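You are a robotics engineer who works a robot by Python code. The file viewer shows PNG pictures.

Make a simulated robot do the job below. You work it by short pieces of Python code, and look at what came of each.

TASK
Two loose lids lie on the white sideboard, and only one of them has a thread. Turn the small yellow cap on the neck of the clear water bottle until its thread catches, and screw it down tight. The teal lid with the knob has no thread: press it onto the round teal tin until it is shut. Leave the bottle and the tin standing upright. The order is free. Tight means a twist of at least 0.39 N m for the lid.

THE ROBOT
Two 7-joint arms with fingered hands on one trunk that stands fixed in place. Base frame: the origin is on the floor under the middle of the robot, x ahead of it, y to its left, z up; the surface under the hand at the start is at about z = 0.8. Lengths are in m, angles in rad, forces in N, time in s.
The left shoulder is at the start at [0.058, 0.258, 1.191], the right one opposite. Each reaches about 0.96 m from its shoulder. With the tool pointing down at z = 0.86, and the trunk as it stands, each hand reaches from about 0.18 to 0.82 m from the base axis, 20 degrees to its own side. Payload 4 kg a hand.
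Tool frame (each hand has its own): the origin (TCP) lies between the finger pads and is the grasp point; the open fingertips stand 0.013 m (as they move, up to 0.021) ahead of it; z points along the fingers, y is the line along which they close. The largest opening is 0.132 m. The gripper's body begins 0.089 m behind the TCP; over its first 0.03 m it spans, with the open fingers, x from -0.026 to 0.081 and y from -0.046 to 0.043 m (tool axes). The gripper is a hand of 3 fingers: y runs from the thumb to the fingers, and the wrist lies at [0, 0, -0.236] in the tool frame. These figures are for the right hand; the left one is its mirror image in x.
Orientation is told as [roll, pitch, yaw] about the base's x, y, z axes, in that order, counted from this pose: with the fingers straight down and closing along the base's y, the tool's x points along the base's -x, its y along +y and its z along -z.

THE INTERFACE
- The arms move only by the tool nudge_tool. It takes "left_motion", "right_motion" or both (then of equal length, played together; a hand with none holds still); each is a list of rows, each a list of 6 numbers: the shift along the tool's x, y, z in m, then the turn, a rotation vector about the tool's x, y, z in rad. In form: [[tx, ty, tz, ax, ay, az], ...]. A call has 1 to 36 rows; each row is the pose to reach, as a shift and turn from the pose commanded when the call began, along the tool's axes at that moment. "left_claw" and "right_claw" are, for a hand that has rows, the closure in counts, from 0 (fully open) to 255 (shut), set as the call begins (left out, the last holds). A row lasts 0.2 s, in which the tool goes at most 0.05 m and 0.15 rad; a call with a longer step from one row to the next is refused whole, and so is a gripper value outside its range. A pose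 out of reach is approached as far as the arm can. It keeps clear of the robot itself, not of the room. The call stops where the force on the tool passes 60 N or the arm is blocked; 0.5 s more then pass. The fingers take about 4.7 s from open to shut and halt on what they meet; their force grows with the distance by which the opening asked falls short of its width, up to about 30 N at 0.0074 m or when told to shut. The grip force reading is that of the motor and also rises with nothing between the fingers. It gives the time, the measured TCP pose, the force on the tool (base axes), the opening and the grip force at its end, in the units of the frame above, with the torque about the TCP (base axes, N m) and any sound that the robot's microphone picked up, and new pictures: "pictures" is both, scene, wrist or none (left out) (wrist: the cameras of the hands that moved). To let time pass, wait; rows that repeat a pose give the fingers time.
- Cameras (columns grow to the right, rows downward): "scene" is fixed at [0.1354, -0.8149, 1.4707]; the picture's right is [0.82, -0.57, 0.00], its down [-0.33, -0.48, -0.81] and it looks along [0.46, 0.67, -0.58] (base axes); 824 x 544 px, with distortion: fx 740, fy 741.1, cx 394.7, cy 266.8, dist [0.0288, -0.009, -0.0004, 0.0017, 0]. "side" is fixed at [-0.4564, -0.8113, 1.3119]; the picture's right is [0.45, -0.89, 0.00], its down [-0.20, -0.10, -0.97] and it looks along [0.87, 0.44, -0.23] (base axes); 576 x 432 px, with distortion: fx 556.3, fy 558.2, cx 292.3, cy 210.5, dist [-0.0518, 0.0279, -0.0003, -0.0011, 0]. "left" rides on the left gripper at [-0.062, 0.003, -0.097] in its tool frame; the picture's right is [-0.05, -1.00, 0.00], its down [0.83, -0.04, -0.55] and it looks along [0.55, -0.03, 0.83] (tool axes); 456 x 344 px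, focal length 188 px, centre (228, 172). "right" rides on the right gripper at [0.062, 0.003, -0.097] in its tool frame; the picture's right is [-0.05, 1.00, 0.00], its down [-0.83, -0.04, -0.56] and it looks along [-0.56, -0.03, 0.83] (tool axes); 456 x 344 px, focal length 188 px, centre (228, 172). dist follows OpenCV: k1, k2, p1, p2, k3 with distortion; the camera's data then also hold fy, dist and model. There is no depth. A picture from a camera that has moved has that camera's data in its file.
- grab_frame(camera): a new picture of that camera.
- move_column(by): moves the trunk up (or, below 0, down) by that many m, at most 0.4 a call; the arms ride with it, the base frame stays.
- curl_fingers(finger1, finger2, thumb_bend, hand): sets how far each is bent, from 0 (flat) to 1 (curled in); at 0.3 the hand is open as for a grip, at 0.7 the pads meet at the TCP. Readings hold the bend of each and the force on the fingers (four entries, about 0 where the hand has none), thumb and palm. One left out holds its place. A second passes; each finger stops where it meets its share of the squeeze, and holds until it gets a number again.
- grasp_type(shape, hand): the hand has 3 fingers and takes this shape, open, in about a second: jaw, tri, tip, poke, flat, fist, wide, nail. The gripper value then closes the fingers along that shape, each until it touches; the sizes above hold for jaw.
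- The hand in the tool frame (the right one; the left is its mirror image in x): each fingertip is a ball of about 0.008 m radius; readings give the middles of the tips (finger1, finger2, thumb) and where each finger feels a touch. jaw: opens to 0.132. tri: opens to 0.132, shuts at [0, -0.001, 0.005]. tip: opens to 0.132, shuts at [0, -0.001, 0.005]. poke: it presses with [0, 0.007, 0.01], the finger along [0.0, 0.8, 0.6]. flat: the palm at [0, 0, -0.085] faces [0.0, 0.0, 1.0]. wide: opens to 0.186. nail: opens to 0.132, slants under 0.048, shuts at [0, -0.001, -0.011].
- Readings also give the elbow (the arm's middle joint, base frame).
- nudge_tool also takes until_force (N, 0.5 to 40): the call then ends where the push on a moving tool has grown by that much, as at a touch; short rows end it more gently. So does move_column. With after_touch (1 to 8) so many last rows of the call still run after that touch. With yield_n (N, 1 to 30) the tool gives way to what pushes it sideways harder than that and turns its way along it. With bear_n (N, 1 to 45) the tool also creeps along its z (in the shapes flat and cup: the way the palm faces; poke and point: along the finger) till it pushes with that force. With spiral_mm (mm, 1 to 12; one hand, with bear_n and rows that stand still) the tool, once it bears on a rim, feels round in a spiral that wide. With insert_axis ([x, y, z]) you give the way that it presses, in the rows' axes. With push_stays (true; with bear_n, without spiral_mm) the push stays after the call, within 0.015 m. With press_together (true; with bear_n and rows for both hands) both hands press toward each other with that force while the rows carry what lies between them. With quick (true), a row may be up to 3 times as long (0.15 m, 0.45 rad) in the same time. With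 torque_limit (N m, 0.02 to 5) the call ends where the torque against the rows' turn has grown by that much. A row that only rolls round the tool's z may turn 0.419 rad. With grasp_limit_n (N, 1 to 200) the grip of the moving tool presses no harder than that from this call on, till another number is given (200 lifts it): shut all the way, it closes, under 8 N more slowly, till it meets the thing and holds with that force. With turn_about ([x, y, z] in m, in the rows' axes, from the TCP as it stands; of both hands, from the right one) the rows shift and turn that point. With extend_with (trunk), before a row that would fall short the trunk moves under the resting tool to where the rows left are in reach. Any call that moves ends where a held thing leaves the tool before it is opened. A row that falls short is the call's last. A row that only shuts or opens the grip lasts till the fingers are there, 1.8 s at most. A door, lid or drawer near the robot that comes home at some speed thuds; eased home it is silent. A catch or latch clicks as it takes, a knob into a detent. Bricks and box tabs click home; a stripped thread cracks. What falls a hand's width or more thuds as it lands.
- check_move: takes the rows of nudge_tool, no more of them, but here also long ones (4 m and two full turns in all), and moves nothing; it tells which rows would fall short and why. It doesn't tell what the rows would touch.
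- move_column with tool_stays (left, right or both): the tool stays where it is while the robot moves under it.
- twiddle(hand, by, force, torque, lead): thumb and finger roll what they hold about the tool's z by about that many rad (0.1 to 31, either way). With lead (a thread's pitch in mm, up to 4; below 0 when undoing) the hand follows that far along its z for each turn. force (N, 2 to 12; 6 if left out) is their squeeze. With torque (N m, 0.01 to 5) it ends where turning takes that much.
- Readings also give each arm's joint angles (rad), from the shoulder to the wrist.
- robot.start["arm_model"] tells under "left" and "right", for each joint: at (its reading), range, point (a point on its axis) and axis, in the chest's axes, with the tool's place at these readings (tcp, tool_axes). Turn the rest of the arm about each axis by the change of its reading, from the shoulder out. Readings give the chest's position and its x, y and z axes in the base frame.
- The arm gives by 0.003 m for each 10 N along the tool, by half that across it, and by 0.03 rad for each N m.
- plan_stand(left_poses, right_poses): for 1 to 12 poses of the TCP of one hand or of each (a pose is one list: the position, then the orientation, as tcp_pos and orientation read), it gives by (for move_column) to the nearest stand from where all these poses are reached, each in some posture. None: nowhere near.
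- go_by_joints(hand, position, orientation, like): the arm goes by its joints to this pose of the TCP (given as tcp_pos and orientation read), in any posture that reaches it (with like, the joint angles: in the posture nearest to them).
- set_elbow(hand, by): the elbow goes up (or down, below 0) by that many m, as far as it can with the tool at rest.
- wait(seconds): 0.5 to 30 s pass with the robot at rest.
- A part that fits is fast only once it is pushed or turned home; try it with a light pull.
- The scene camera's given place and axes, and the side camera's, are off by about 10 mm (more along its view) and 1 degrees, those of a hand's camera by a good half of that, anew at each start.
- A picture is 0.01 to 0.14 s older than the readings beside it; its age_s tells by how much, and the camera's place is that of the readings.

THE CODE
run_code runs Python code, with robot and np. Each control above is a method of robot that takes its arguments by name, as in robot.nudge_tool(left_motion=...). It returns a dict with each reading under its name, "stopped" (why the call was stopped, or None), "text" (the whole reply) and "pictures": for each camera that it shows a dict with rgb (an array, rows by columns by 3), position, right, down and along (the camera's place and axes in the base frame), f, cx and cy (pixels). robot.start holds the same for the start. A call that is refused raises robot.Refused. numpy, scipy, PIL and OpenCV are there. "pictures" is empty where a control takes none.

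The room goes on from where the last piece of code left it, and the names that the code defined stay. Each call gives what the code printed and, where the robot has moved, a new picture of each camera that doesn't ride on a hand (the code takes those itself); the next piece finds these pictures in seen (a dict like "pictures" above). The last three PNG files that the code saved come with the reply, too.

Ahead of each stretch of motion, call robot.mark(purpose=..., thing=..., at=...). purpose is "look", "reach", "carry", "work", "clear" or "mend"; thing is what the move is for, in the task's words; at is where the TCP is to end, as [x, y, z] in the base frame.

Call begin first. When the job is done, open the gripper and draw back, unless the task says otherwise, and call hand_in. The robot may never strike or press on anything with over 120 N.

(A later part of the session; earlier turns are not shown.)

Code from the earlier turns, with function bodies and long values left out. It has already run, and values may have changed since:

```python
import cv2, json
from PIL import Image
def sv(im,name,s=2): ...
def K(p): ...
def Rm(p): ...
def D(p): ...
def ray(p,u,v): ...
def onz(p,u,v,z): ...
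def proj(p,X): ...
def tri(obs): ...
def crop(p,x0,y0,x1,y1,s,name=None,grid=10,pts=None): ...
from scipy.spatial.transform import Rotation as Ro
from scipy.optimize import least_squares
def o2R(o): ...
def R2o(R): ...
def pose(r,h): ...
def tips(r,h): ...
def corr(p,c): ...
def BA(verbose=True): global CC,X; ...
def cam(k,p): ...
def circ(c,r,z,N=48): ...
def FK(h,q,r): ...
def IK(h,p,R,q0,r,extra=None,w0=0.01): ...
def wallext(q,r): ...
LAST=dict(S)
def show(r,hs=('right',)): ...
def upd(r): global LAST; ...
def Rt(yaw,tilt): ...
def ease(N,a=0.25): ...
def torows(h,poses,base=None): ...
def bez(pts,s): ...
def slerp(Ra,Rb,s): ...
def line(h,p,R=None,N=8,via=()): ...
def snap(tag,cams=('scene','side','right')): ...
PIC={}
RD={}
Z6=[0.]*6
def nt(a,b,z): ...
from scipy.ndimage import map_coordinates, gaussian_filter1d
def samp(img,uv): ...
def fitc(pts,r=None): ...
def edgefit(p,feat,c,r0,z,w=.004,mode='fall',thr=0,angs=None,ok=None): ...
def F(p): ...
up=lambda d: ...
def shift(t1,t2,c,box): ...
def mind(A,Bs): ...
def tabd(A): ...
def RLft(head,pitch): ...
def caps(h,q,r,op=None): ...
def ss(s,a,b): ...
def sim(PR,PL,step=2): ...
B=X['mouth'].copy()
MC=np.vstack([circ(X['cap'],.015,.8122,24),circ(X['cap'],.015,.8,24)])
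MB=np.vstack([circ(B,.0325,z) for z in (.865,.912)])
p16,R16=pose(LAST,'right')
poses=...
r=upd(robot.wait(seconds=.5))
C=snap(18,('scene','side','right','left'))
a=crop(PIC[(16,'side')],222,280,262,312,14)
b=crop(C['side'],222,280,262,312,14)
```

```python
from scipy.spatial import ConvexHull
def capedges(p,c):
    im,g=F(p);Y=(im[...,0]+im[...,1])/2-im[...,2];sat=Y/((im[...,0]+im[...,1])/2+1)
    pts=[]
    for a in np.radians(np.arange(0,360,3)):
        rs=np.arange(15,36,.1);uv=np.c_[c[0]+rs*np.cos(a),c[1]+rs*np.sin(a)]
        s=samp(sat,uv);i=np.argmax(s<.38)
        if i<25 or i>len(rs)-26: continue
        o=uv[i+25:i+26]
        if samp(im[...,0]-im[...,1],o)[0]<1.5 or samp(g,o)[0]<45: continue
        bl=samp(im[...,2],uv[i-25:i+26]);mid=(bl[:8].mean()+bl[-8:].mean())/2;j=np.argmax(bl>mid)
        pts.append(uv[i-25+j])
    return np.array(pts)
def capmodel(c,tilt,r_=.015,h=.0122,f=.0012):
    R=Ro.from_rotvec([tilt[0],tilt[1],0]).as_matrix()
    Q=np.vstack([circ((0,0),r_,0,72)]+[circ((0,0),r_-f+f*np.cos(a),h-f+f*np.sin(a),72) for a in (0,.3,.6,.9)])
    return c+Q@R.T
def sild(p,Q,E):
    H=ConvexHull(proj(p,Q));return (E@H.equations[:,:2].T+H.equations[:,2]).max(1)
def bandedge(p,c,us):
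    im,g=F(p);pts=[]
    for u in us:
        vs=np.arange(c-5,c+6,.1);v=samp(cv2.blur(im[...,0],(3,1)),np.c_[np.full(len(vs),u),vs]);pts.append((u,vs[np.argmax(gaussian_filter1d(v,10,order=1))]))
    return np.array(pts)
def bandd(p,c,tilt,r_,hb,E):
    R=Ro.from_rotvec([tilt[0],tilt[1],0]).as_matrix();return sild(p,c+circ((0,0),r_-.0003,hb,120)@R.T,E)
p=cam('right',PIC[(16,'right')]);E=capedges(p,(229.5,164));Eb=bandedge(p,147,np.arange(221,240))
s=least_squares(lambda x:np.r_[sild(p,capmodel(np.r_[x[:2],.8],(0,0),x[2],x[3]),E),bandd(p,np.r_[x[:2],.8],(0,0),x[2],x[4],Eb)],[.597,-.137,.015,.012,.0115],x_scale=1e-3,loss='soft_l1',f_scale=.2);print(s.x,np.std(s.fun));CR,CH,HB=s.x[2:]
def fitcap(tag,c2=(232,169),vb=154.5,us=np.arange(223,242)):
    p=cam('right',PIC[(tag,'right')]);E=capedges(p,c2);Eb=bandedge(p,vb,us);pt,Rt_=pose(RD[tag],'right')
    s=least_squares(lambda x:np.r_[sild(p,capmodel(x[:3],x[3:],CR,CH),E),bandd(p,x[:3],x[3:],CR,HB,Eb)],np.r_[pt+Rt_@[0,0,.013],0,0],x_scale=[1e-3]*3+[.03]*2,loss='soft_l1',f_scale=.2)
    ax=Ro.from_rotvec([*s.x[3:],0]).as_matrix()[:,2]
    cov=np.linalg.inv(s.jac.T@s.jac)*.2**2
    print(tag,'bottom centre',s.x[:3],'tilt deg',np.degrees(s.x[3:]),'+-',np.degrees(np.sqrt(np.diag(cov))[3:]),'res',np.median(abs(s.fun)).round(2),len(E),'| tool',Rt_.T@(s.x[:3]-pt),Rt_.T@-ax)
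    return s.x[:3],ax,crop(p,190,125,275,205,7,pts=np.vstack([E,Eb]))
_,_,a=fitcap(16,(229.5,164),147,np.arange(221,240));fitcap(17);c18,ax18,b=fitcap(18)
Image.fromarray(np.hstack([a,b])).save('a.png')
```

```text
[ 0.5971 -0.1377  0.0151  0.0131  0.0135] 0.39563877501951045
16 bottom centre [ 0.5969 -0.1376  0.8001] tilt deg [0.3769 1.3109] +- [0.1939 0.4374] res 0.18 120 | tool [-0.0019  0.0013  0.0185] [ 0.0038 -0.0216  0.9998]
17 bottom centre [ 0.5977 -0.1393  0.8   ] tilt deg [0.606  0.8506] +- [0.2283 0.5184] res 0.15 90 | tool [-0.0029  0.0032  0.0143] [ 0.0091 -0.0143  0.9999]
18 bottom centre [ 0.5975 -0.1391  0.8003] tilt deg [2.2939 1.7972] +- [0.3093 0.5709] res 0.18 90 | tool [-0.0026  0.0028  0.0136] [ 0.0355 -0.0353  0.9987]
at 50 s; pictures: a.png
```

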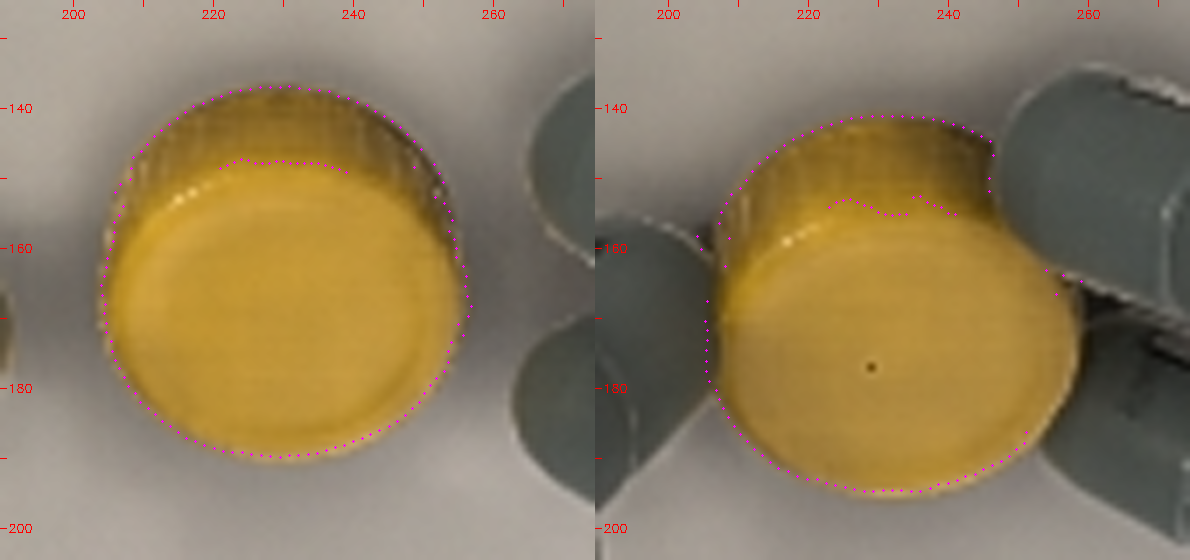

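```python
p18,R18=pose(LAST,'right')
capT=np.array([-.0026,.0028,.0136]);axT=np.array([.04,-.012,1]);axT/=np.linalg.norm(axT)
def level(R,axT):
    a=R@axT;v=np.cross(a,[0,0,-1.]);return Ro.from_rotvec(v/np.linalg.norm(v)*np.arcsin(np.linalg.norm(v))).as_matrix()@R
RB=level(R18,axT);pB=B+[0,0,.024]-RB@capT
PR=[(bez([p18,p18+[0,0,.22],[.58,-.20,1.12],pB+[0.005,0.02,.04],pB],s),slerp(R18,RB,s)) for s in ease(18,.3)]
sim(PR,[pose(LAST,'left')]*18,3)
rowsR=torows('right',PR);t=robot.check_move(right_motion=rowsR)['text'];print(t);assert 'every row' in t
robot.mark(purpose='carry',thing='small yellow cap',at=(B-RB@capT).round(3).tolist())
r=upd(robot.nudge_tool(right_motion=rowsR));show(r)
C=snap(19,('scene','side','right','left'))
c19,ax19,_=fitcap(19)
MN=np.vstack([circ(B,.0125,B[2],24),circ(c19,.015,c19[2],24)])
crop(C['right'],170,80,300,210,8,'a.png',pts=proj(C['right'],MN))
crop(C['scene'],435,245,525,345,10,'b.png',pts=proj(C['scene'],MN));crop(C['side'],300,195,360,255,14,'c.png',pts=proj(C['side'],MN));
```

```text
2 [ 0.59 -0.14  0.87] 0.0 0.0 wall 0.619 R (0.119, 'fore', 'neck') RL (0.085, 'hand', 'hand') L (0.017, 'fing', 'bottle') (0.067, 'fing') [ 0.36 -0.41  1.22]
5 [ 0.59 -0.16  0.99] 0.0 0.0 wall 0.632 R (0.147, 'fing', 'mug') RL (0.072, 'thumb', 'hand') L (0.017, 'fing', 'bottle') (0.067, 'fing') [ 0.34 -0.44  1.27]
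8 [ 0.57 -0.23  1.07] 0.0 0.0 wall 0.668 R (0.142, 'fing', 'neck') RL (0.087, 'thumb', 'hand') L (0.017, 'fing', 'bottle') (0.067, 'fing') [ 0.3  -0.48  1.29]
11 [ 0.55 -0.32  1.08] 0.0 0.0 wall 0.713 R (0.076, 'fing', 'neck') RL (0.064, 'thumb', 'cam') L (0.017, 'fing', 'bottle') (0.067, 'fing') [ 0.25 -0.53  1.28]
14 [ 0.54 -0.37  1.06] 0.0 0.0 wall 0.74 R (0.033, 'fing', 'neck') RL (0.056, 'thumb', 'cam') L (0.017, 'fing', 'bottle') (0.067, 'fing') [ 0.21 -0.55  1.27]
17 [ 0.53 -0.38  1.05] 0.0 0.0 wall 0.744 R (0.024, 'fing', 'neck') RL (0.053, 'thumb', 'cam') L (0.017, 'fing', 'bottle') (0.067, 'fing') [ 0.21 -0.56  1.26]
[ 2.24  1.15 -1.99  1.62 -1.4   1.64 -2.56] [ 0.97 -0.18 -1.52  1.22 -0.08 -0.44  2.54]
max step 0.0449 0.0032789913514616174
every row is in reach
right fingertips at the last pose, as now bent (base frame): [[0.555, -0.375, 1.044], [0.554, -0.399, 1.045], [0.516, -0.381, 1.045]]
t 53.5 stopped: None
  right tcp_pos [0.5346, -0.3824, 1.0497]
  right orientation [0.011, -0.034, -1.728]
  right ft_force [0.7, -0.3, 0.3]
  right moment [-0.01, -0.03, 0.0]
  right gripper_width 0.0237
  right grip_force 15.6
  right bend [0.64, 0.62, 0.64]
  right finger forces [6.4, 8.8, 0.0, 0.1, 13.2, 0.0]
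  right fingertips [[0.0122, 0.018, 0.0049], [-0.0124, 0.0219, 0.0053], [0.0006, -0.0194, 0.0043]]
  right joint angles [2.244, 1.157, -1.986, 1.627, -1.401, 1.641, -2.555]
  right elbow [0.2059, -0.56, 1.2635]
{'left_touch': [[-0.011, 0.0279, 0.0042], [0.0108, 0.0295, 0.0064], [-0.0002, -0.0327, 0.0017]], 'right_touch': [[0.0064, 0.0136, 0.0039], [-0.0085, 0.0169, 0.004], [-0.0003, -0.0123, 0.005]], "right joints allow a turn about the tool's z of": [5.585, -0.349]}
 chest [0.0229, -0.0031, 1.1958]
19 bottom centre [ 0.5361 -0.3875  1.0356] tilt deg [0.2614 1.1088] +- [0.2574 0.8265] res 0.31 85 | tool [-0.0044  0.0021  0.0143] [ 0.0355 -0.0308  0.9989]
at 53 s; pictures: scene, side, a.png, b.png, c.png
```

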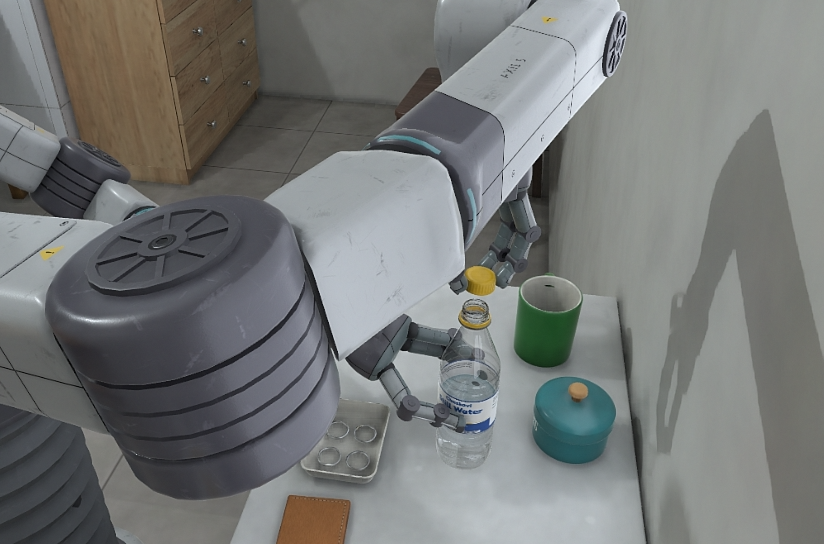

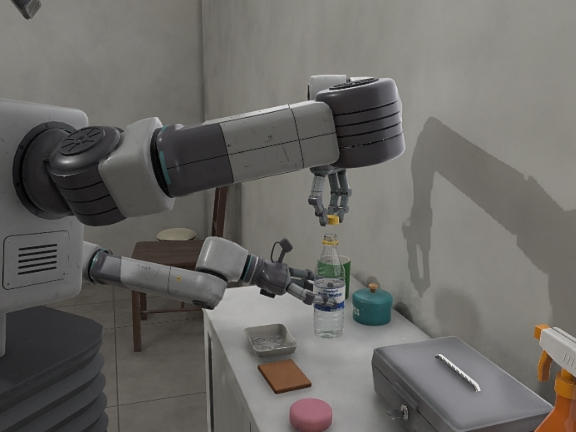

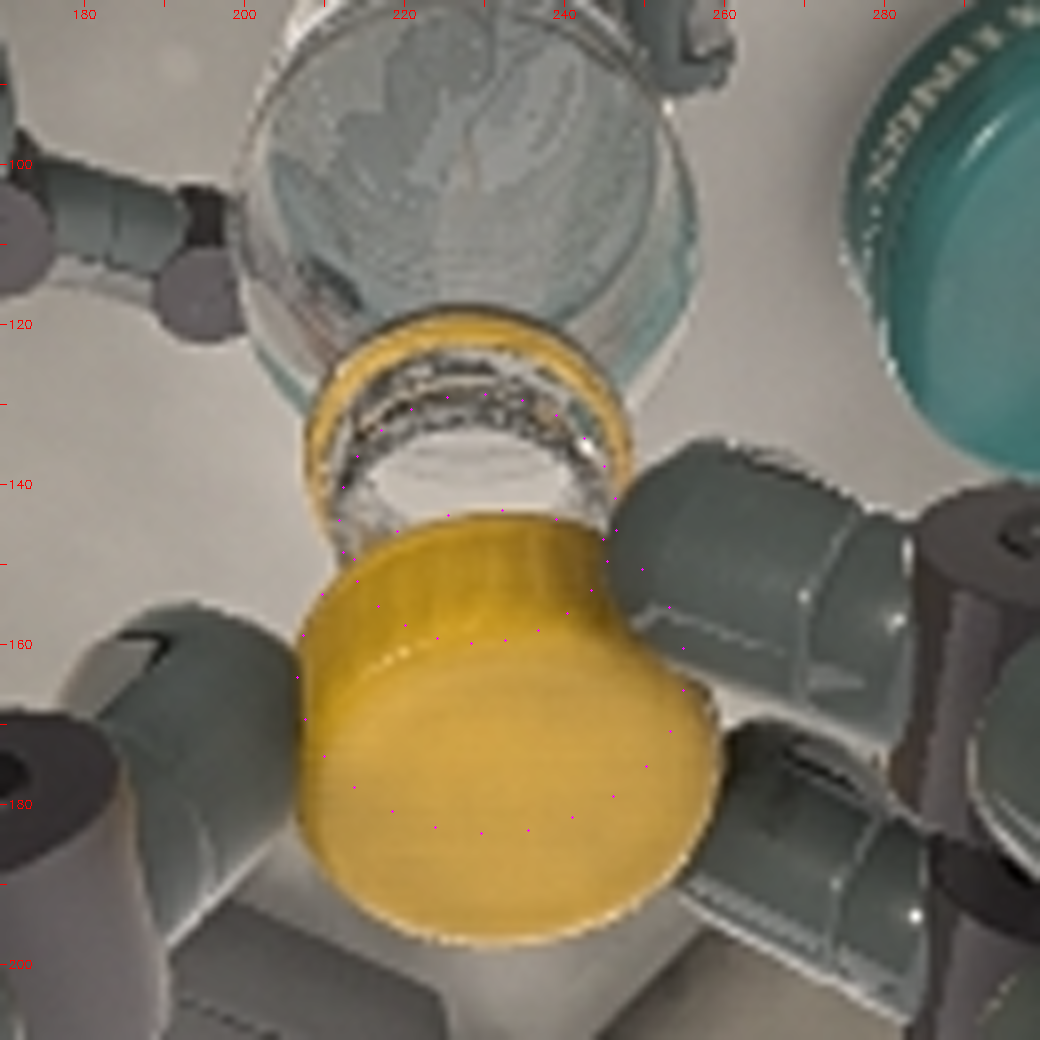

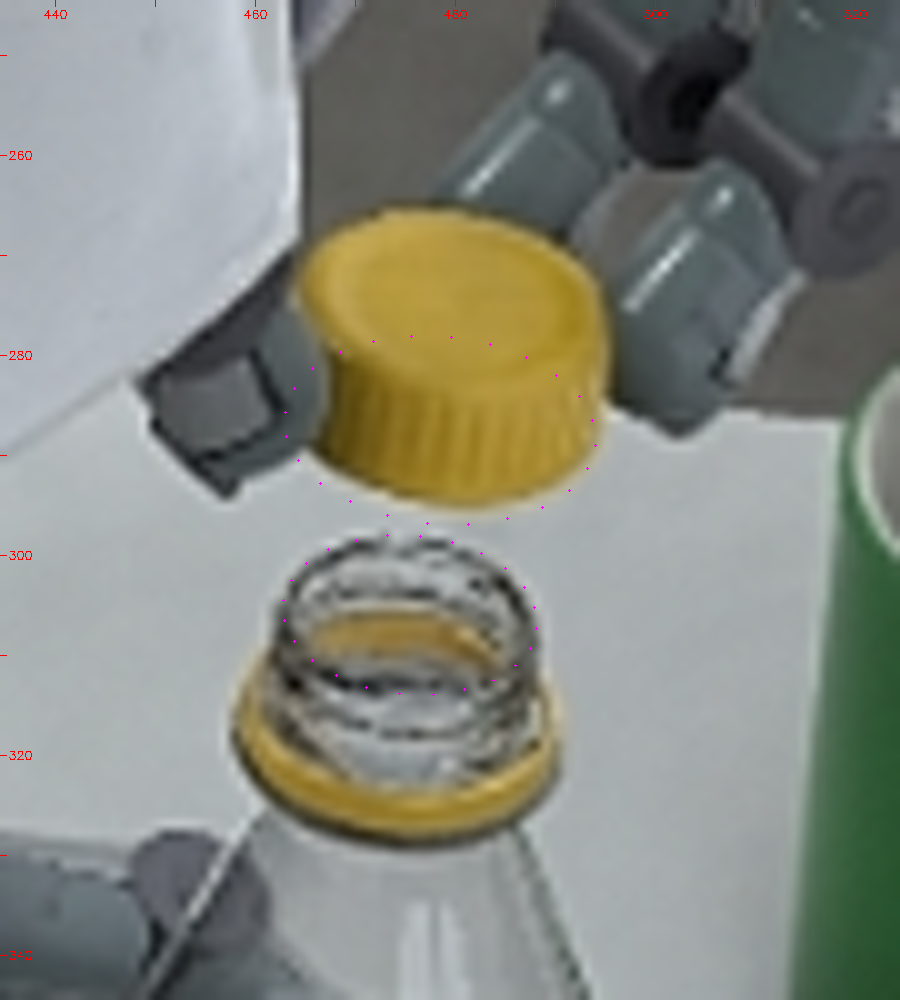

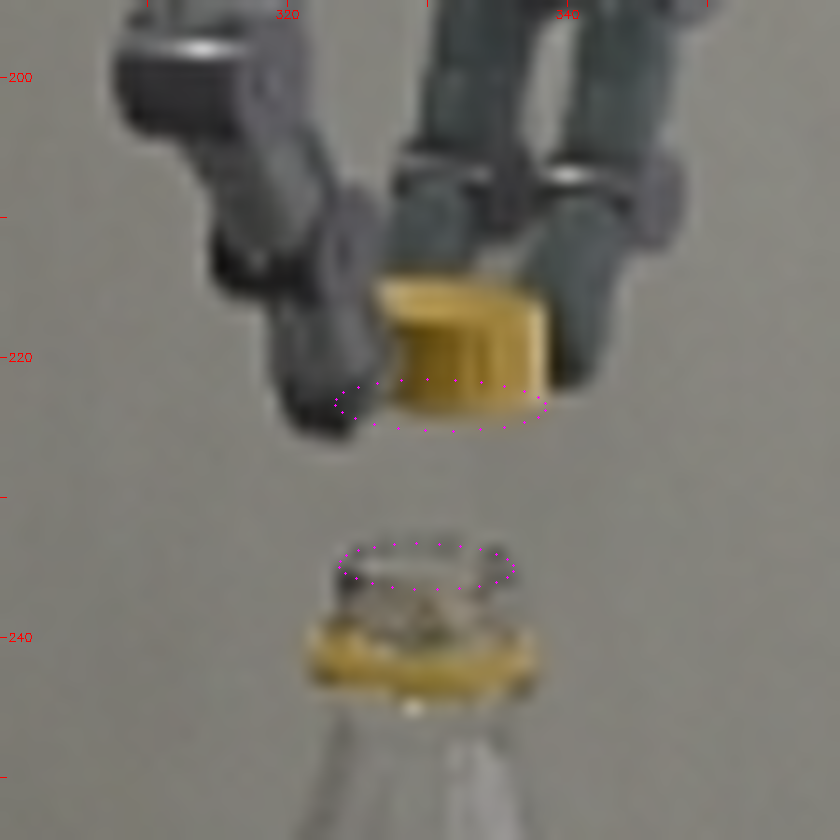

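```python
def yedges(p,c,r0,r1,angs,thr=.38):
    im,g=F(p);Y=(im[...,0]+im[...,1])/2-im[...,2];sat=Y/((im[...,0]+im[...,1])/2+1);pts=[]
    for a in np.radians(angs):
        rs=np.arange(r0,r1,.05);uv=np.c_[c[0]+rs*np.cos(a),c[1]+rs*np.sin(a)];s=samp(Y,uv);k=np.argmax(s);m=(s[k]+s[-1])/2
        pts.append(uv[np.where(s>m)[0][-1]])
    return np.array(pts)
Es=yedges(C['scene'],(479.5,280),11,21,np.r_[np.arange(25,140,5),np.arange(215,330,5)])
Ei=yedges(C['side'],(332,219.3),2.5,11,np.r_[np.arange(35,125,8),np.arange(225,345,8)])
Er=yedges(C['right'],(232,170.5),22,33,np.r_[np.arange(45,160,4),np.arange(200,295,4)])
def f(x): 
    Q=capmodel(x[:3],x[3:5],x[5],x[6]);return np.r_[sild(C['scene'],Q,Es)/.3,sild(C['side'],Q,Ei)/.4,sild(C['right'],Q+x[7:10],Er)/.3,x[7:10]/.001,(x[5]-.0151)/.0003,(x[6]-.013)/.0005]
s=least_squares(f,np.r_[c19,0,0,.0151,.013,0,0,0],x_scale=[1e-3]*3+[.03]*2+[1e-3]*5,loss='soft_l1');x=s.x
print(x,np.degrees(x[3:5]),np.degrees(np.sqrt(np.diag(np.linalg.inv(s.jac.T@s.jac)))[3:5]))
Rs=yedges(C['scene'],(474.5,316),7,21,np.arange(0,181,6));Ri=yedges(C['side'],(329.8,241),1,12,np.r_[-8,0,8,14,20,30,50,70,90,110,130,150,160,166,172,180,188]);Rr=yedges(C['right'],(228.2,137),15,24,np.arange(170,360,5))
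def ringm(c,r_,h): return np.vstack([circ(c,r_,c[2],72),circ(c,r_,c[2]+h,72)])
def f2(y):
    Q=ringm(y[:3],y[3],y[4]);return np.r_[sild(C['scene'],Q,Rs)/.3,sild(C['side'],Q,Ri)/.4,sild(C['right'],Q+x[7:10],Rr)/.3,(y[4]-.003)/.0005]
s2=least_squares(f2,np.r_[B[:2],.997,.016,.003],x_scale=1e-3,loss='soft_l1');y=s2.x;print(y,np.median(abs(s2.fun)),'cap-neck',x[:3]-y[:3])
Q=np.vstack([capmodel(x[:3],x[3:5],x[5],x[6])[:144:3],ringm(y[:3],y[3],y[4])[::3]])
crop(C['right'],170,80,300,210,8,'a.png',pts=proj(C['right'],Q+x[7:10]))
crop(C['scene'],435,245,525,345,10,'b.png',pts=proj(C['scene'],Q));crop(C['side'],300,195,360,255,14,'c.png',pts=proj(C['side'],Q));
```

```text
[ 0.5361 -0.3871  1.0378  0.0474  0.059   0.0151  0.013   0.0003  0.0003 -0.0005] [2.7138 3.3808] [0.699  0.6216]
[ 0.5342 -0.3877  0.9987  0.0159  0.0028] 0.3410904758099302 cap-neck [0.002  0.0006 0.0391]
at 53 s; pictures: a.png, b.png, c.png
```

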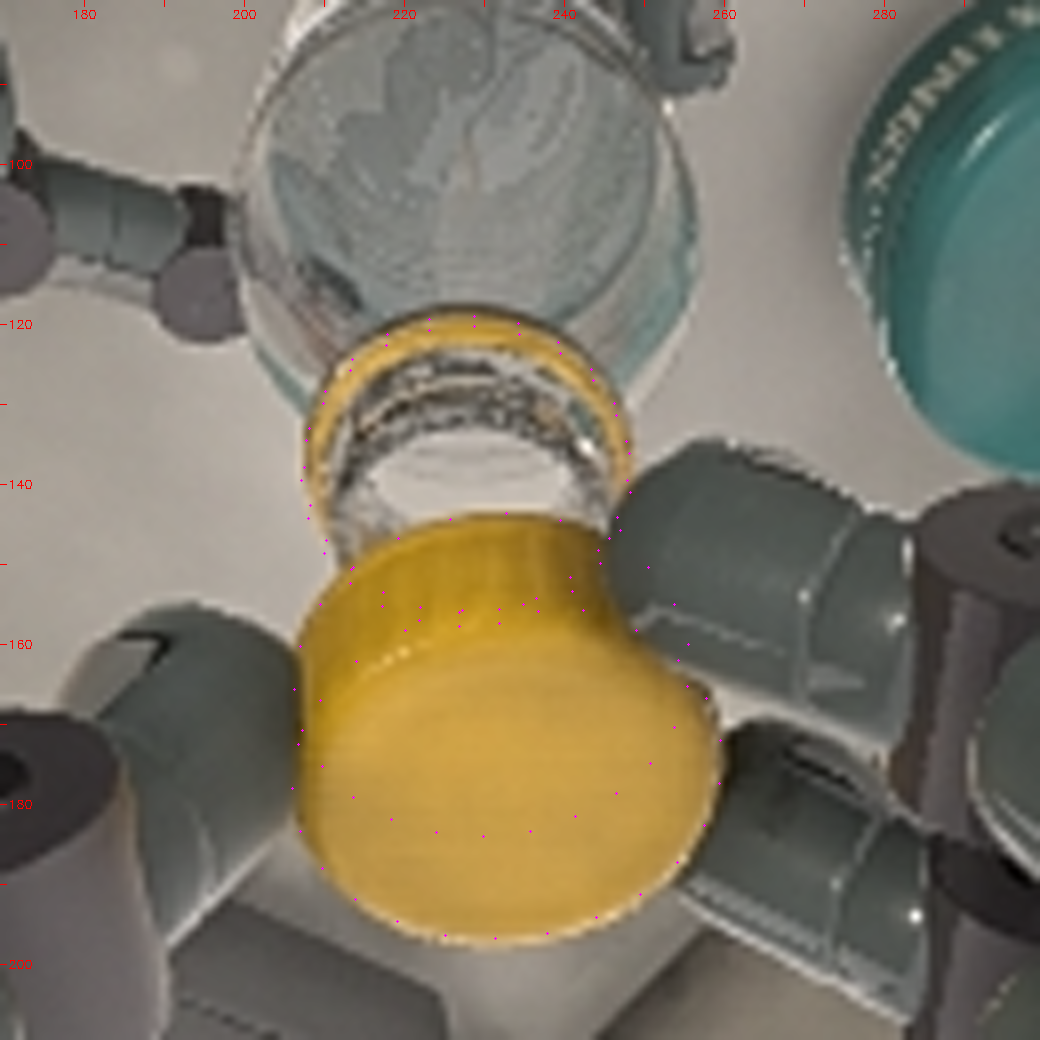

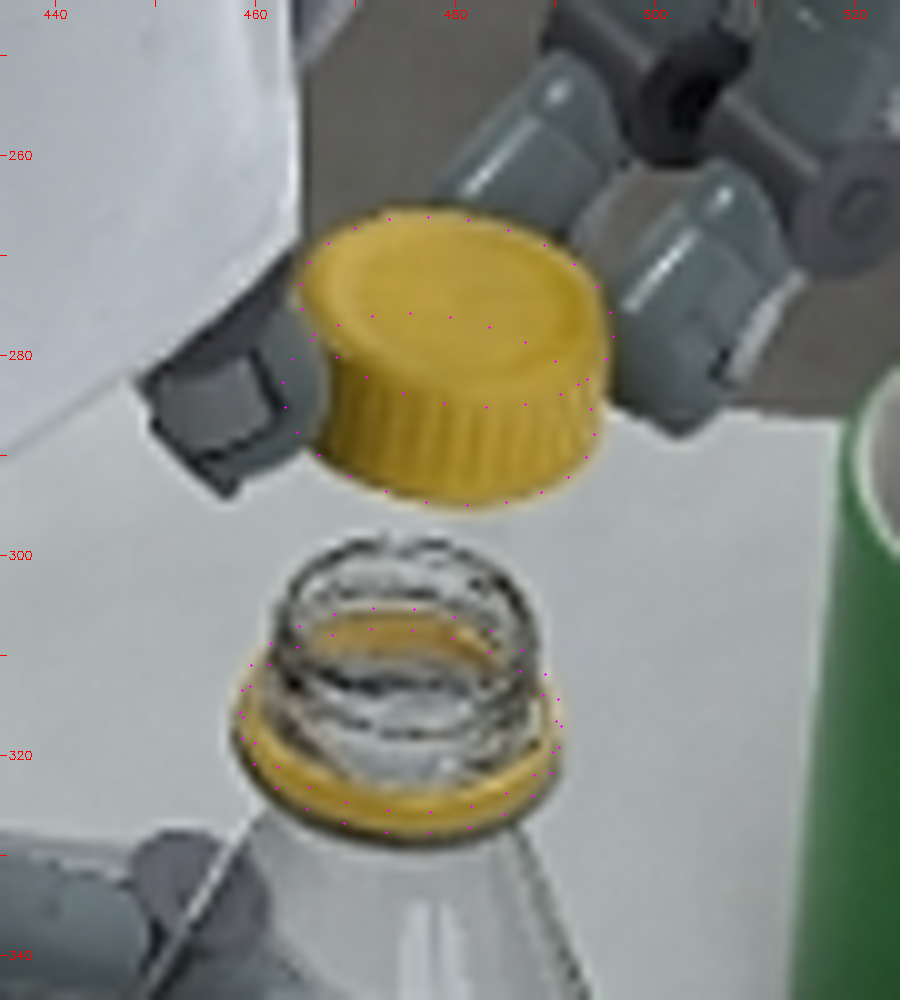

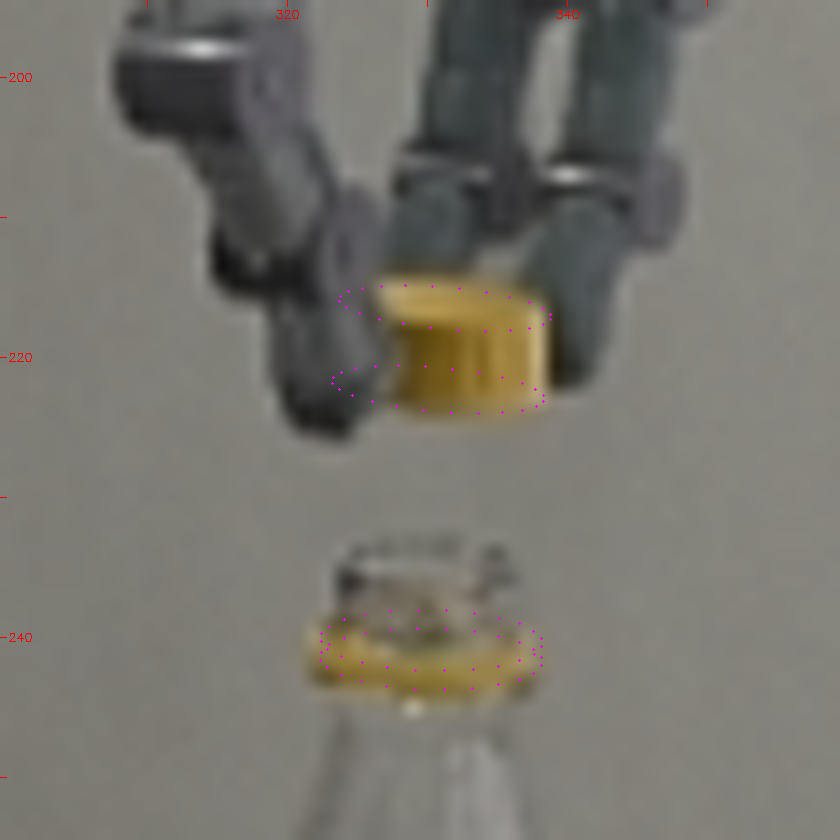

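```python
p19,R19=pose(LAST,'right')
capT=np.array([-.0038,.0025,.0132])
RB=Ro.from_rotvec(np.radians([.6,1.2,0])).as_matrix()@R19
pB=p19+R19@capT+[-.0018,.0002,-.022]-RB@capT
r=upd(robot.nudge_tool(right_motion=line('right',pB,RB,4)));show(r);print(pB)
C=snap(20,('scene','side','right'))
c20,ax20,_=fitcap(20,(232,170.5),156.5)
N0=B+[-.0004,0,0]
MN=np.vstack([circ(N0,.0151,1.0155,24),circ(N0,.0151,1.0275,24),circ(N0,.016,.998,24)])
crop(C['right'],180,110,290,210,9,'a.png',pts=proj(C['right'],MN))
crop(C['scene'],440,265,515,340,13,'b.png',pts=proj(C['scene'],MN));crop(C['side'],305,210,355,255,18,'c.png',pts=proj(C['side'],MN));
```

```text
max step 0.0073 0.007805349701156363
t 54.6 stopped: None
  right tcp_pos [0.5329, -0.3834, 1.0273]
  right orientation [-0.007, -0.032, -1.727]
  right ft_force [-1.2, 0.4, -0.7]
  right moment [-0.03, 0.01, 0.02]
  right gripper_width 0.0237
  right grip_force 16.2
  right bend [0.64, 0.62, 0.64]
  right finger forces [6.5, 8.8, 0.1, 0.0, 13.2, 0.0]
  right fingertips [[0.0122, 0.018, 0.0049], [-0.0124, 0.0219, 0.0053], [0.0006, -0.0194, 0.0043]]
  right joint angles [2.206, 1.164, -1.995, 1.63, -1.408, 1.613, -2.557]
  right elbow [0.2057, -0.5588, 1.2545]
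{'left_touch': [[-0.0107, 0.0267, 0.0043], [0.0106, 0.0293, 0.0053], [0.0001, -0.0334, 0.0023]], 'right_touch': [[0.0068, 0.0144, 0.0036], [-0.0086, 0.0167, 0.0037], [-0.0012, -0.0115, 0.0044]], "right joints allow a turn about the tool's z of": [5.585, -0.349]}
 chest [0.023, -0.0031, 1.1958]
[ 0.5331 -0.3823  1.0278]
20 bottom centre [ 0.5349 -0.3865  1.0154] tilt deg [1.9887 3.3267] +- [0.3071 0.6377] res 0.38 84 | tool [-0.0024  0.0026  0.012 ] [ 0.0571 -0.0557  0.9968]
at 55 s; pictures: scene, side, a.png, b.png, c.png
```

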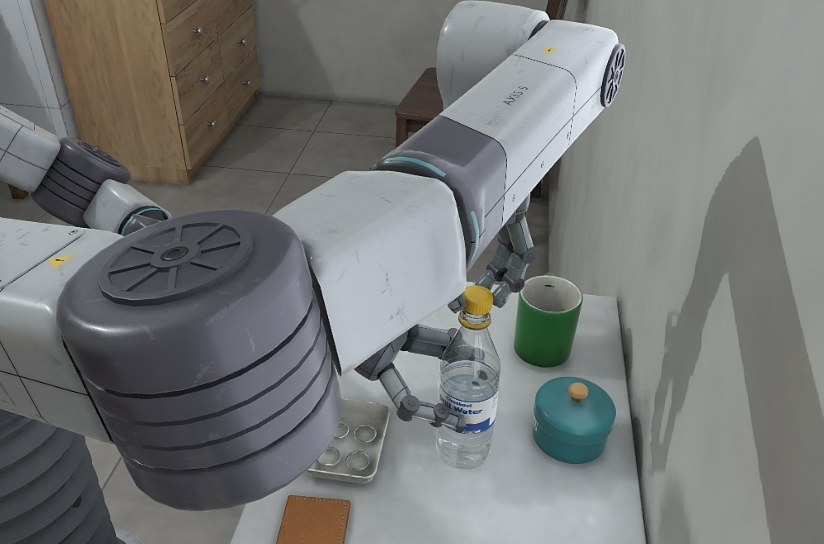

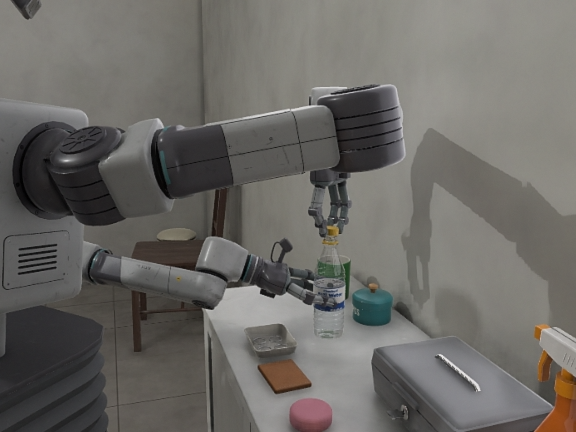

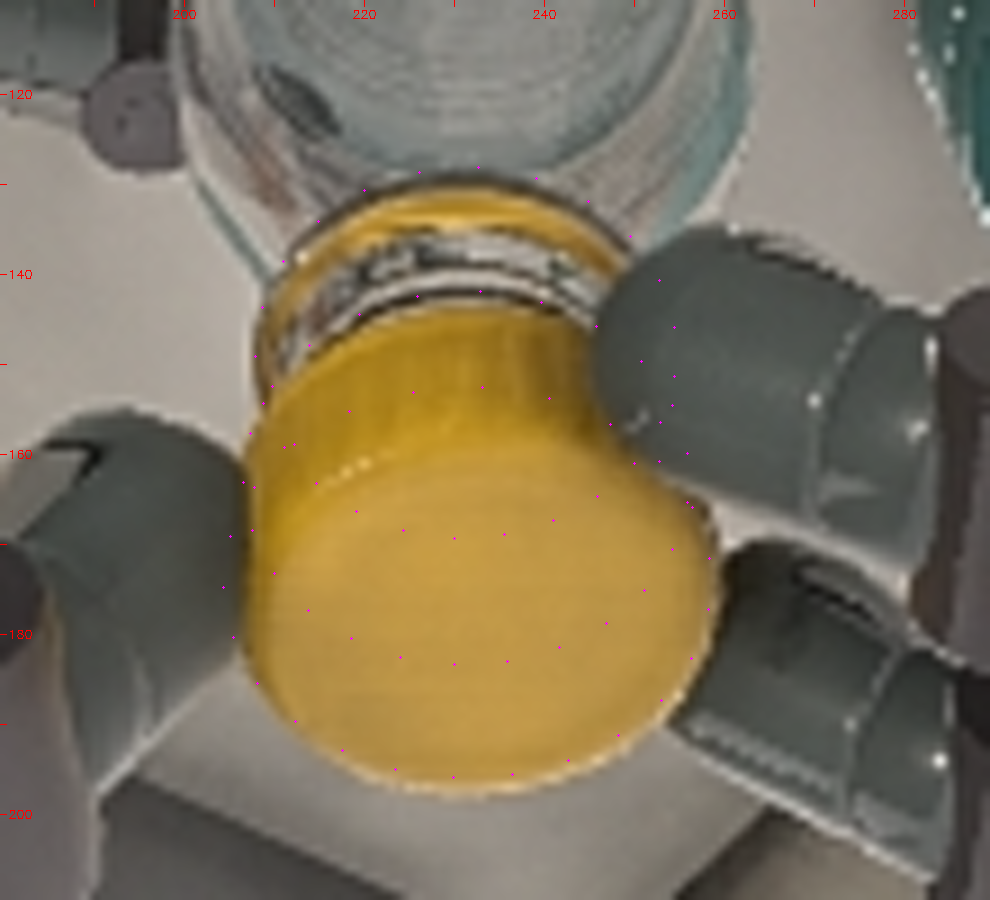

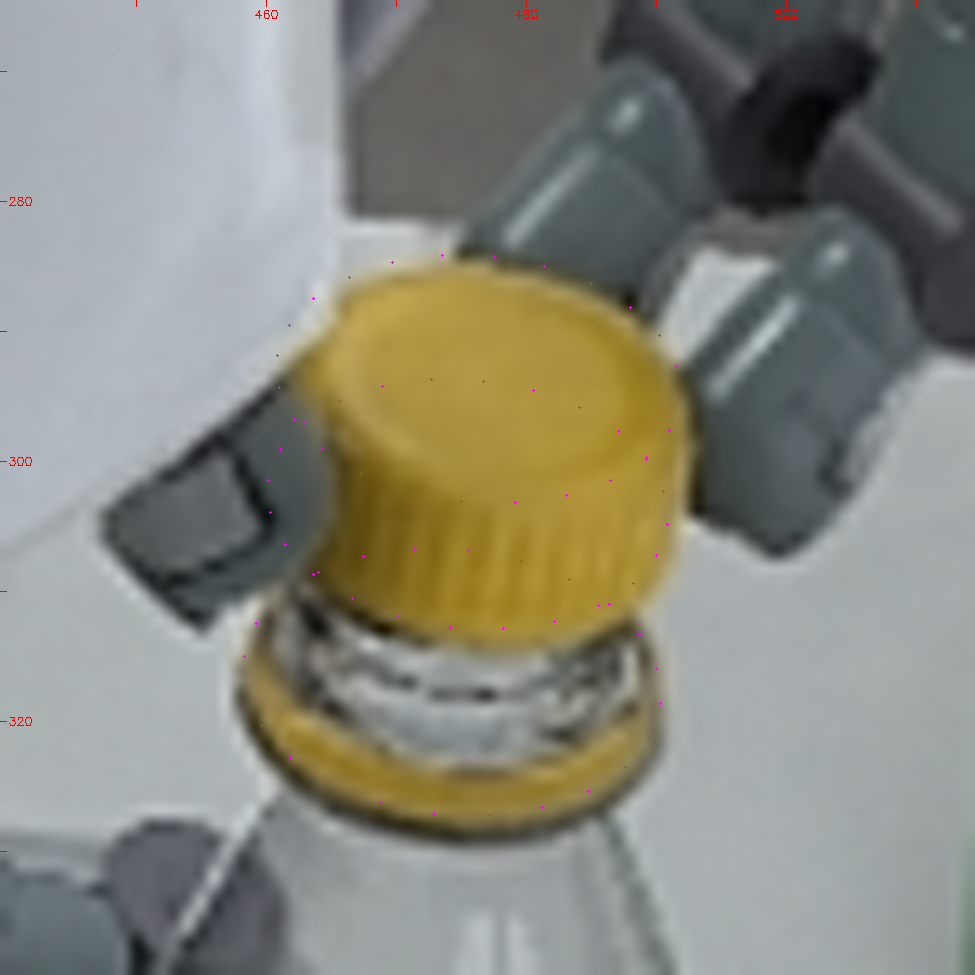

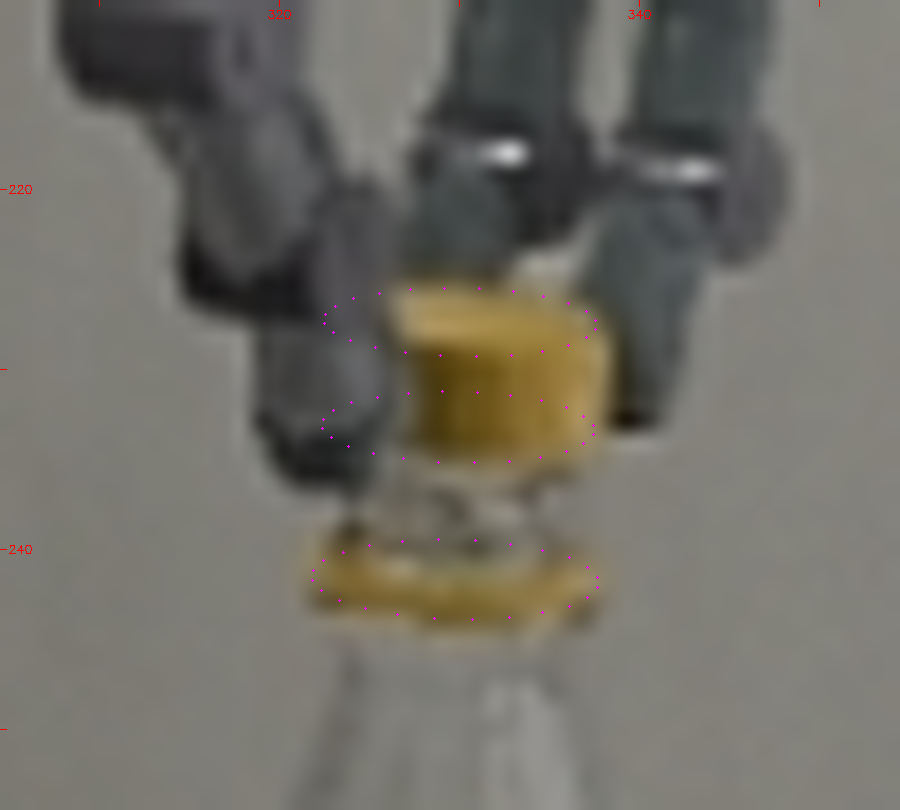

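```python
p20,R20=pose(LAST,'right')
RB=Ro.from_rotvec(np.radians([-1.0,-2.3,0])).as_matrix()@R20
c_=p20+R20@capT+[-.0004,.0009,0]
poses=[(c_-[0,0,d]-RB@capT,RB) for d in [0,.0005,.002,.0035,.005,.0065,.008,.0095,.011,.0125,.014,.0155]]
r=upd(robot.nudge_tool(right_motion=torows('right',poses),until_force=3));show(r,('right','left'))
def look(tag):
    global C
    C=snap(tag,('scene','side','right','left'))
    zc=pose(LAST,'right')[0][2]-.013
    MN=np.vstack([circ(N0,.0151,zc,24),circ(N0,.0151,zc+.012,24)])
    crop(C['right'],180,110,290,210,8,'a.png')
    crop(C['scene'],440,265,515,340,12,'b.png',pts=proj(C['scene'],MN));crop(C['side'],305,210,355,255,16,'c.png',pts=proj(C['side'],MN))
look(21)
```

```text
max step 0.0015 0.04377263494991358
t 56.5 stopped: stopped in row 7 (right hand): the force on the tool changed by as much as was asked; the commanded pose now lies on the row's line, as far along as the tool got
  right tcp_pos [0.5313, -0.3836, 1.0227]
  right orientation [0.032, -0.04, -1.731]
  right ft_force [0.2, -0.8, 0.3]
  right moment [0.03, -0.02, 0.01]
  right gripper_width 0.0239
  right grip_force 17.9
  right bend [0.65, 0.62, 0.63]
  right finger forces [7.7, 10.8, 0.1, 0.0, 15.7, 0.1]
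  right fingertips [[0.0122, 0.017, 0.0038], [-0.0116, 0.0207, 0.0057], [0.0006, -0.0194, 0.0043]]
  right joint angles [2.208, 1.182, -1.99, 1.669, -1.442, 1.588, -2.532]
  right elbow [0.203, -0.5611, 1.2525]
  left tcp_pos [0.5351, -0.3847, 0.8851]
  left orientation [-0.001, -1.223, -1.044]
  left ft_force [-0.3, -0.1, 0.8]
  left moment [0.03, -0.03, 0.02]
  left gripper_width 0.0548
  left grip_force 18.0
  left bend [0.55, 0.54, 0.52]
  left finger forces [8.5, 8.3, 0.0, 0.0, 16.4, 0.0]
  left fingertips [[-0.0129, 0.0328, 0.0046], [0.0124, 0.0344, 0.0052], [0.0001, -0.0385, 0.0045]]
  left joint angles [0.965, -0.171, -1.517, 1.237, -0.086, -0.454, 2.546]
  left elbow [0.3009, 0.1711, 0.9666]
{'left_touch': [[-0.0109, 0.0265, 0.004], [0.0102, 0.0289, 0.0054], [0.0006, -0.0332, 0.0016]], 'right_touch': [[0.0082, 0.0138, 0.0041], [-0.0088, 0.0166, 0.0039], [0.0003, -0.0128, 0.0028]], "right joints allow a turn about the tool's z of": [5.585, -0.349], 'stopped in row 7 (right hand)': "the force on the tool changed by as much as was asked; the commanded pose now lies on the row's line, as far along as the tool got"}
 chest [0.023, -0.003, 1.1957]
at 56 s; pictures: scene, side, a.png, b.png, c.png
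```

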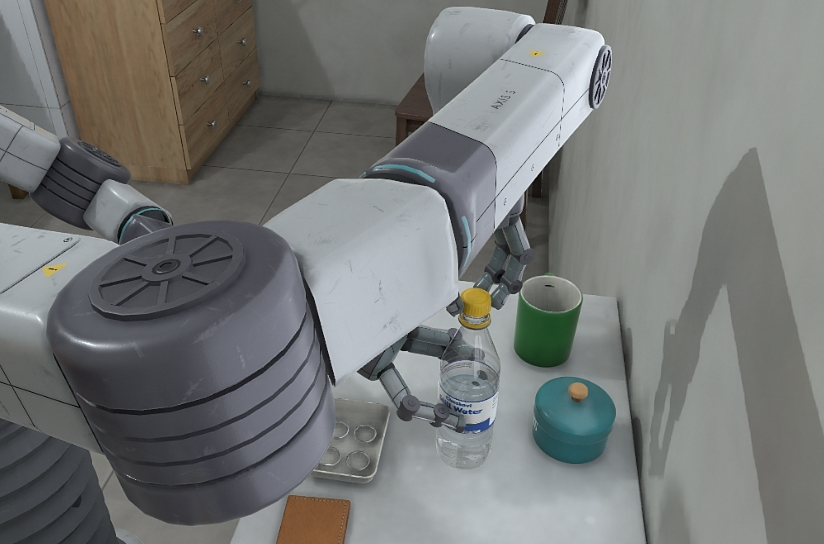

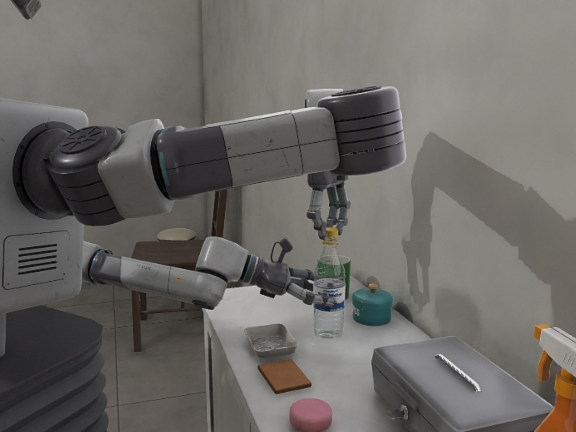

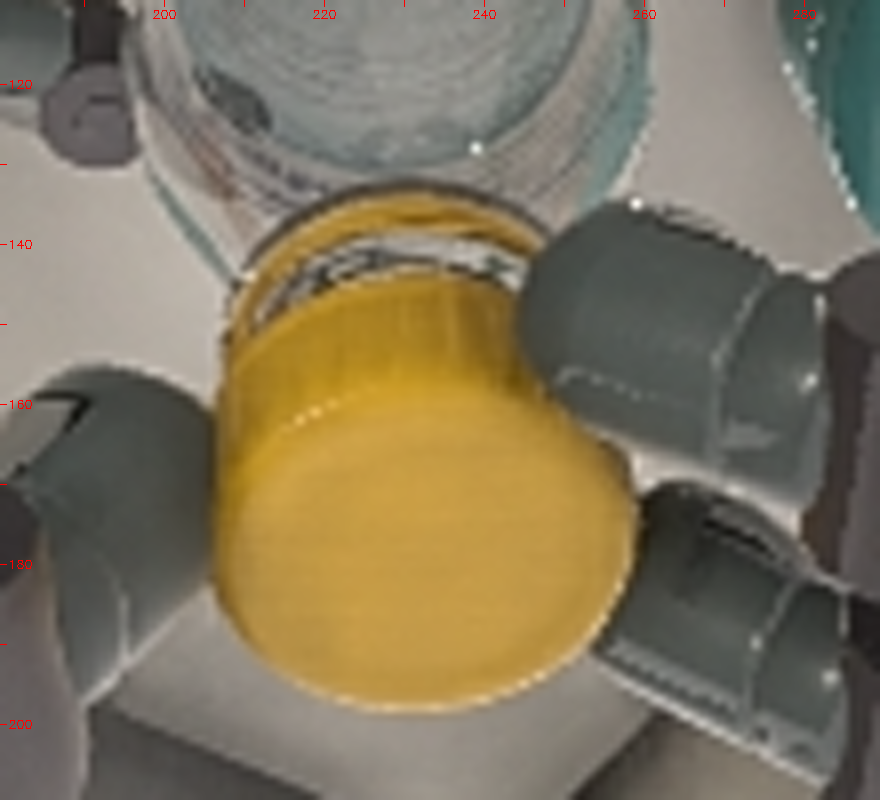

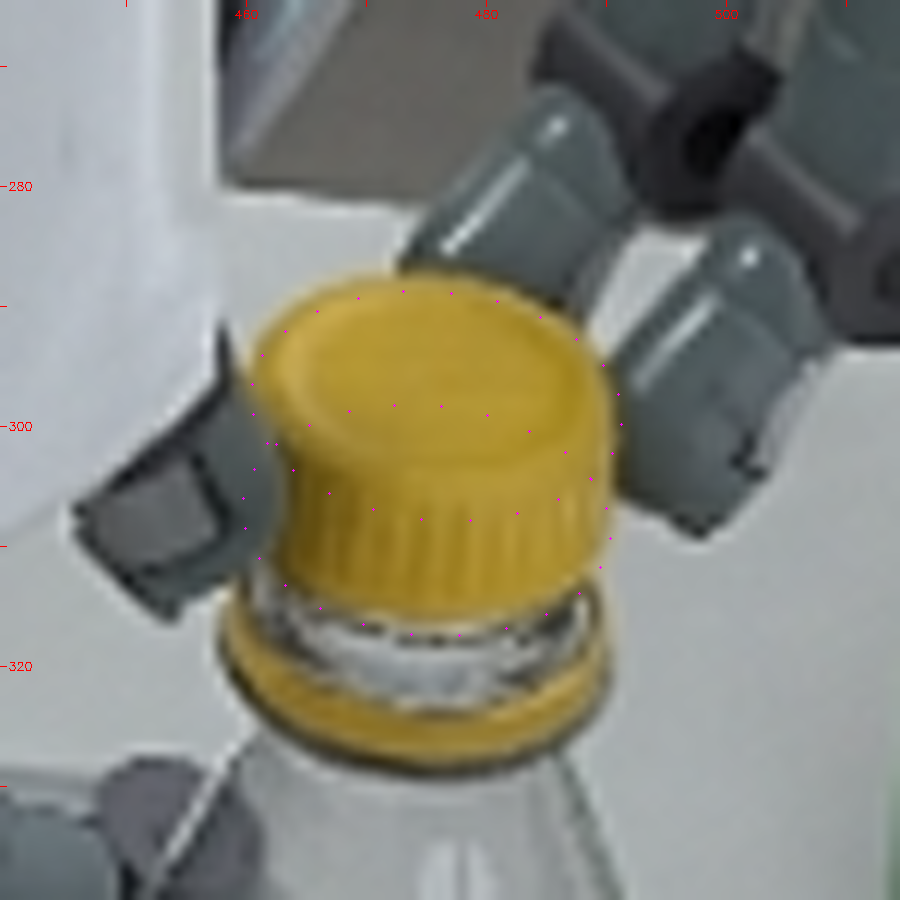

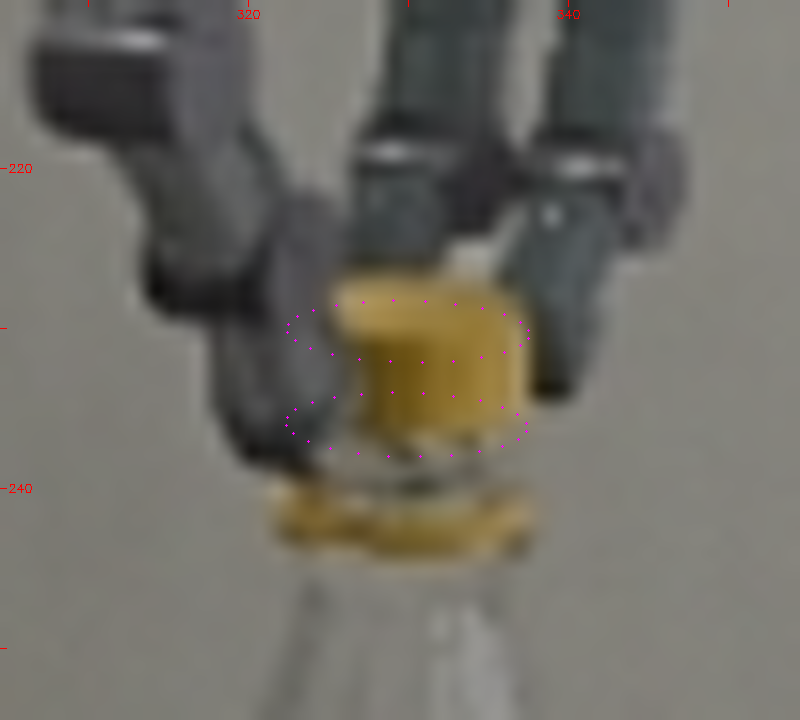

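```python
capT=np.array([-.0027,.0022,.012])
robot.mark(purpose='work',thing='small yellow cap',at=[.535,-.386,1.014])
def turn(ang,step=.145,**kw):
    _,R=pose(LAST,'right');a=R.T@[0,0,-1.];N=int(np.ceil(abs(ang)/step))
    rows=[[0,0,0,*(a*ang*(i+1)/N)] for i in range(N)]
    return upd(robot.nudge_tool(right_motion=rows,turn_about=capT.tolist(),**kw))
r=turn(2.0,bear_n=4,torque_limit=.25);show(r,('right','left'));look(22)
```

```text
t 59.7 stopped: None
  right tcp_pos [0.5384, -0.3865, 1.0154]
  right orientation [0.033, -0.041, 2.551]
  right ft_force [-1.3, -0.6, 4.0]
  right moment [-0.02, 0.03, 0.01]
  right gripper_width 0.0243
  right grip_force 18.2
  right bend [0.65, 0.62, 0.63]
  right finger forces [8.4, 10.8, 0.0, 0.0, 15.8, 0.0]
  right fingertips [[0.0122, 0.017, 0.0038], [-0.0121, 0.021, 0.0034], [0.0002, -0.0188, 0.0031]]
  right joint angles [2.121, 1.148, -1.932, 1.571, -1.398, 1.63, -0.588]
  right elbow [0.2159, -0.5554, 1.247]
  left tcp_pos [0.535, -0.3846, 0.8851]
  left orientation [0.002, -1.222, -1.045]
  left ft_force [0.4, 2.2, -0.7]
  left moment [0.0, -0.01, -0.06]
  left gripper_width 0.0548
  left grip_force 17.9
  left bend [0.55, 0.54, 0.52]
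  left finger forces [8.6, 8.3, 0.0, 0.0, 16.2, 0.0]
  left fingertips [[-0.0129, 0.0328, 0.0046], [0.0124, 0.0344, 0.0052], [0.0001, -0.0385, 0.0045]]
  left joint angles [0.965, -0.171, -1.518, 1.236, -0.084, -0.452, 2.545]
  left elbow [0.2997, 0.1705, 0.9693]
{'left_touch': [[-0.0115, 0.0271, 0.0045], [0.0105, 0.0283, 0.0056], [-0.0002, -0.0333, 0.0021]], 'right_touch': [[0.0076, 0.0136, 0.0034], [-0.0094, 0.0168, 0.0044], [0.0004, -0.0132, 0.0029]], "right joints allow a turn about the tool's z of": [3.491, -2.269]}
 chest [0.0227, -0.0029, 1.1958]
at 60 s; pictures: scene, side, a.png, b.png, c.png
```

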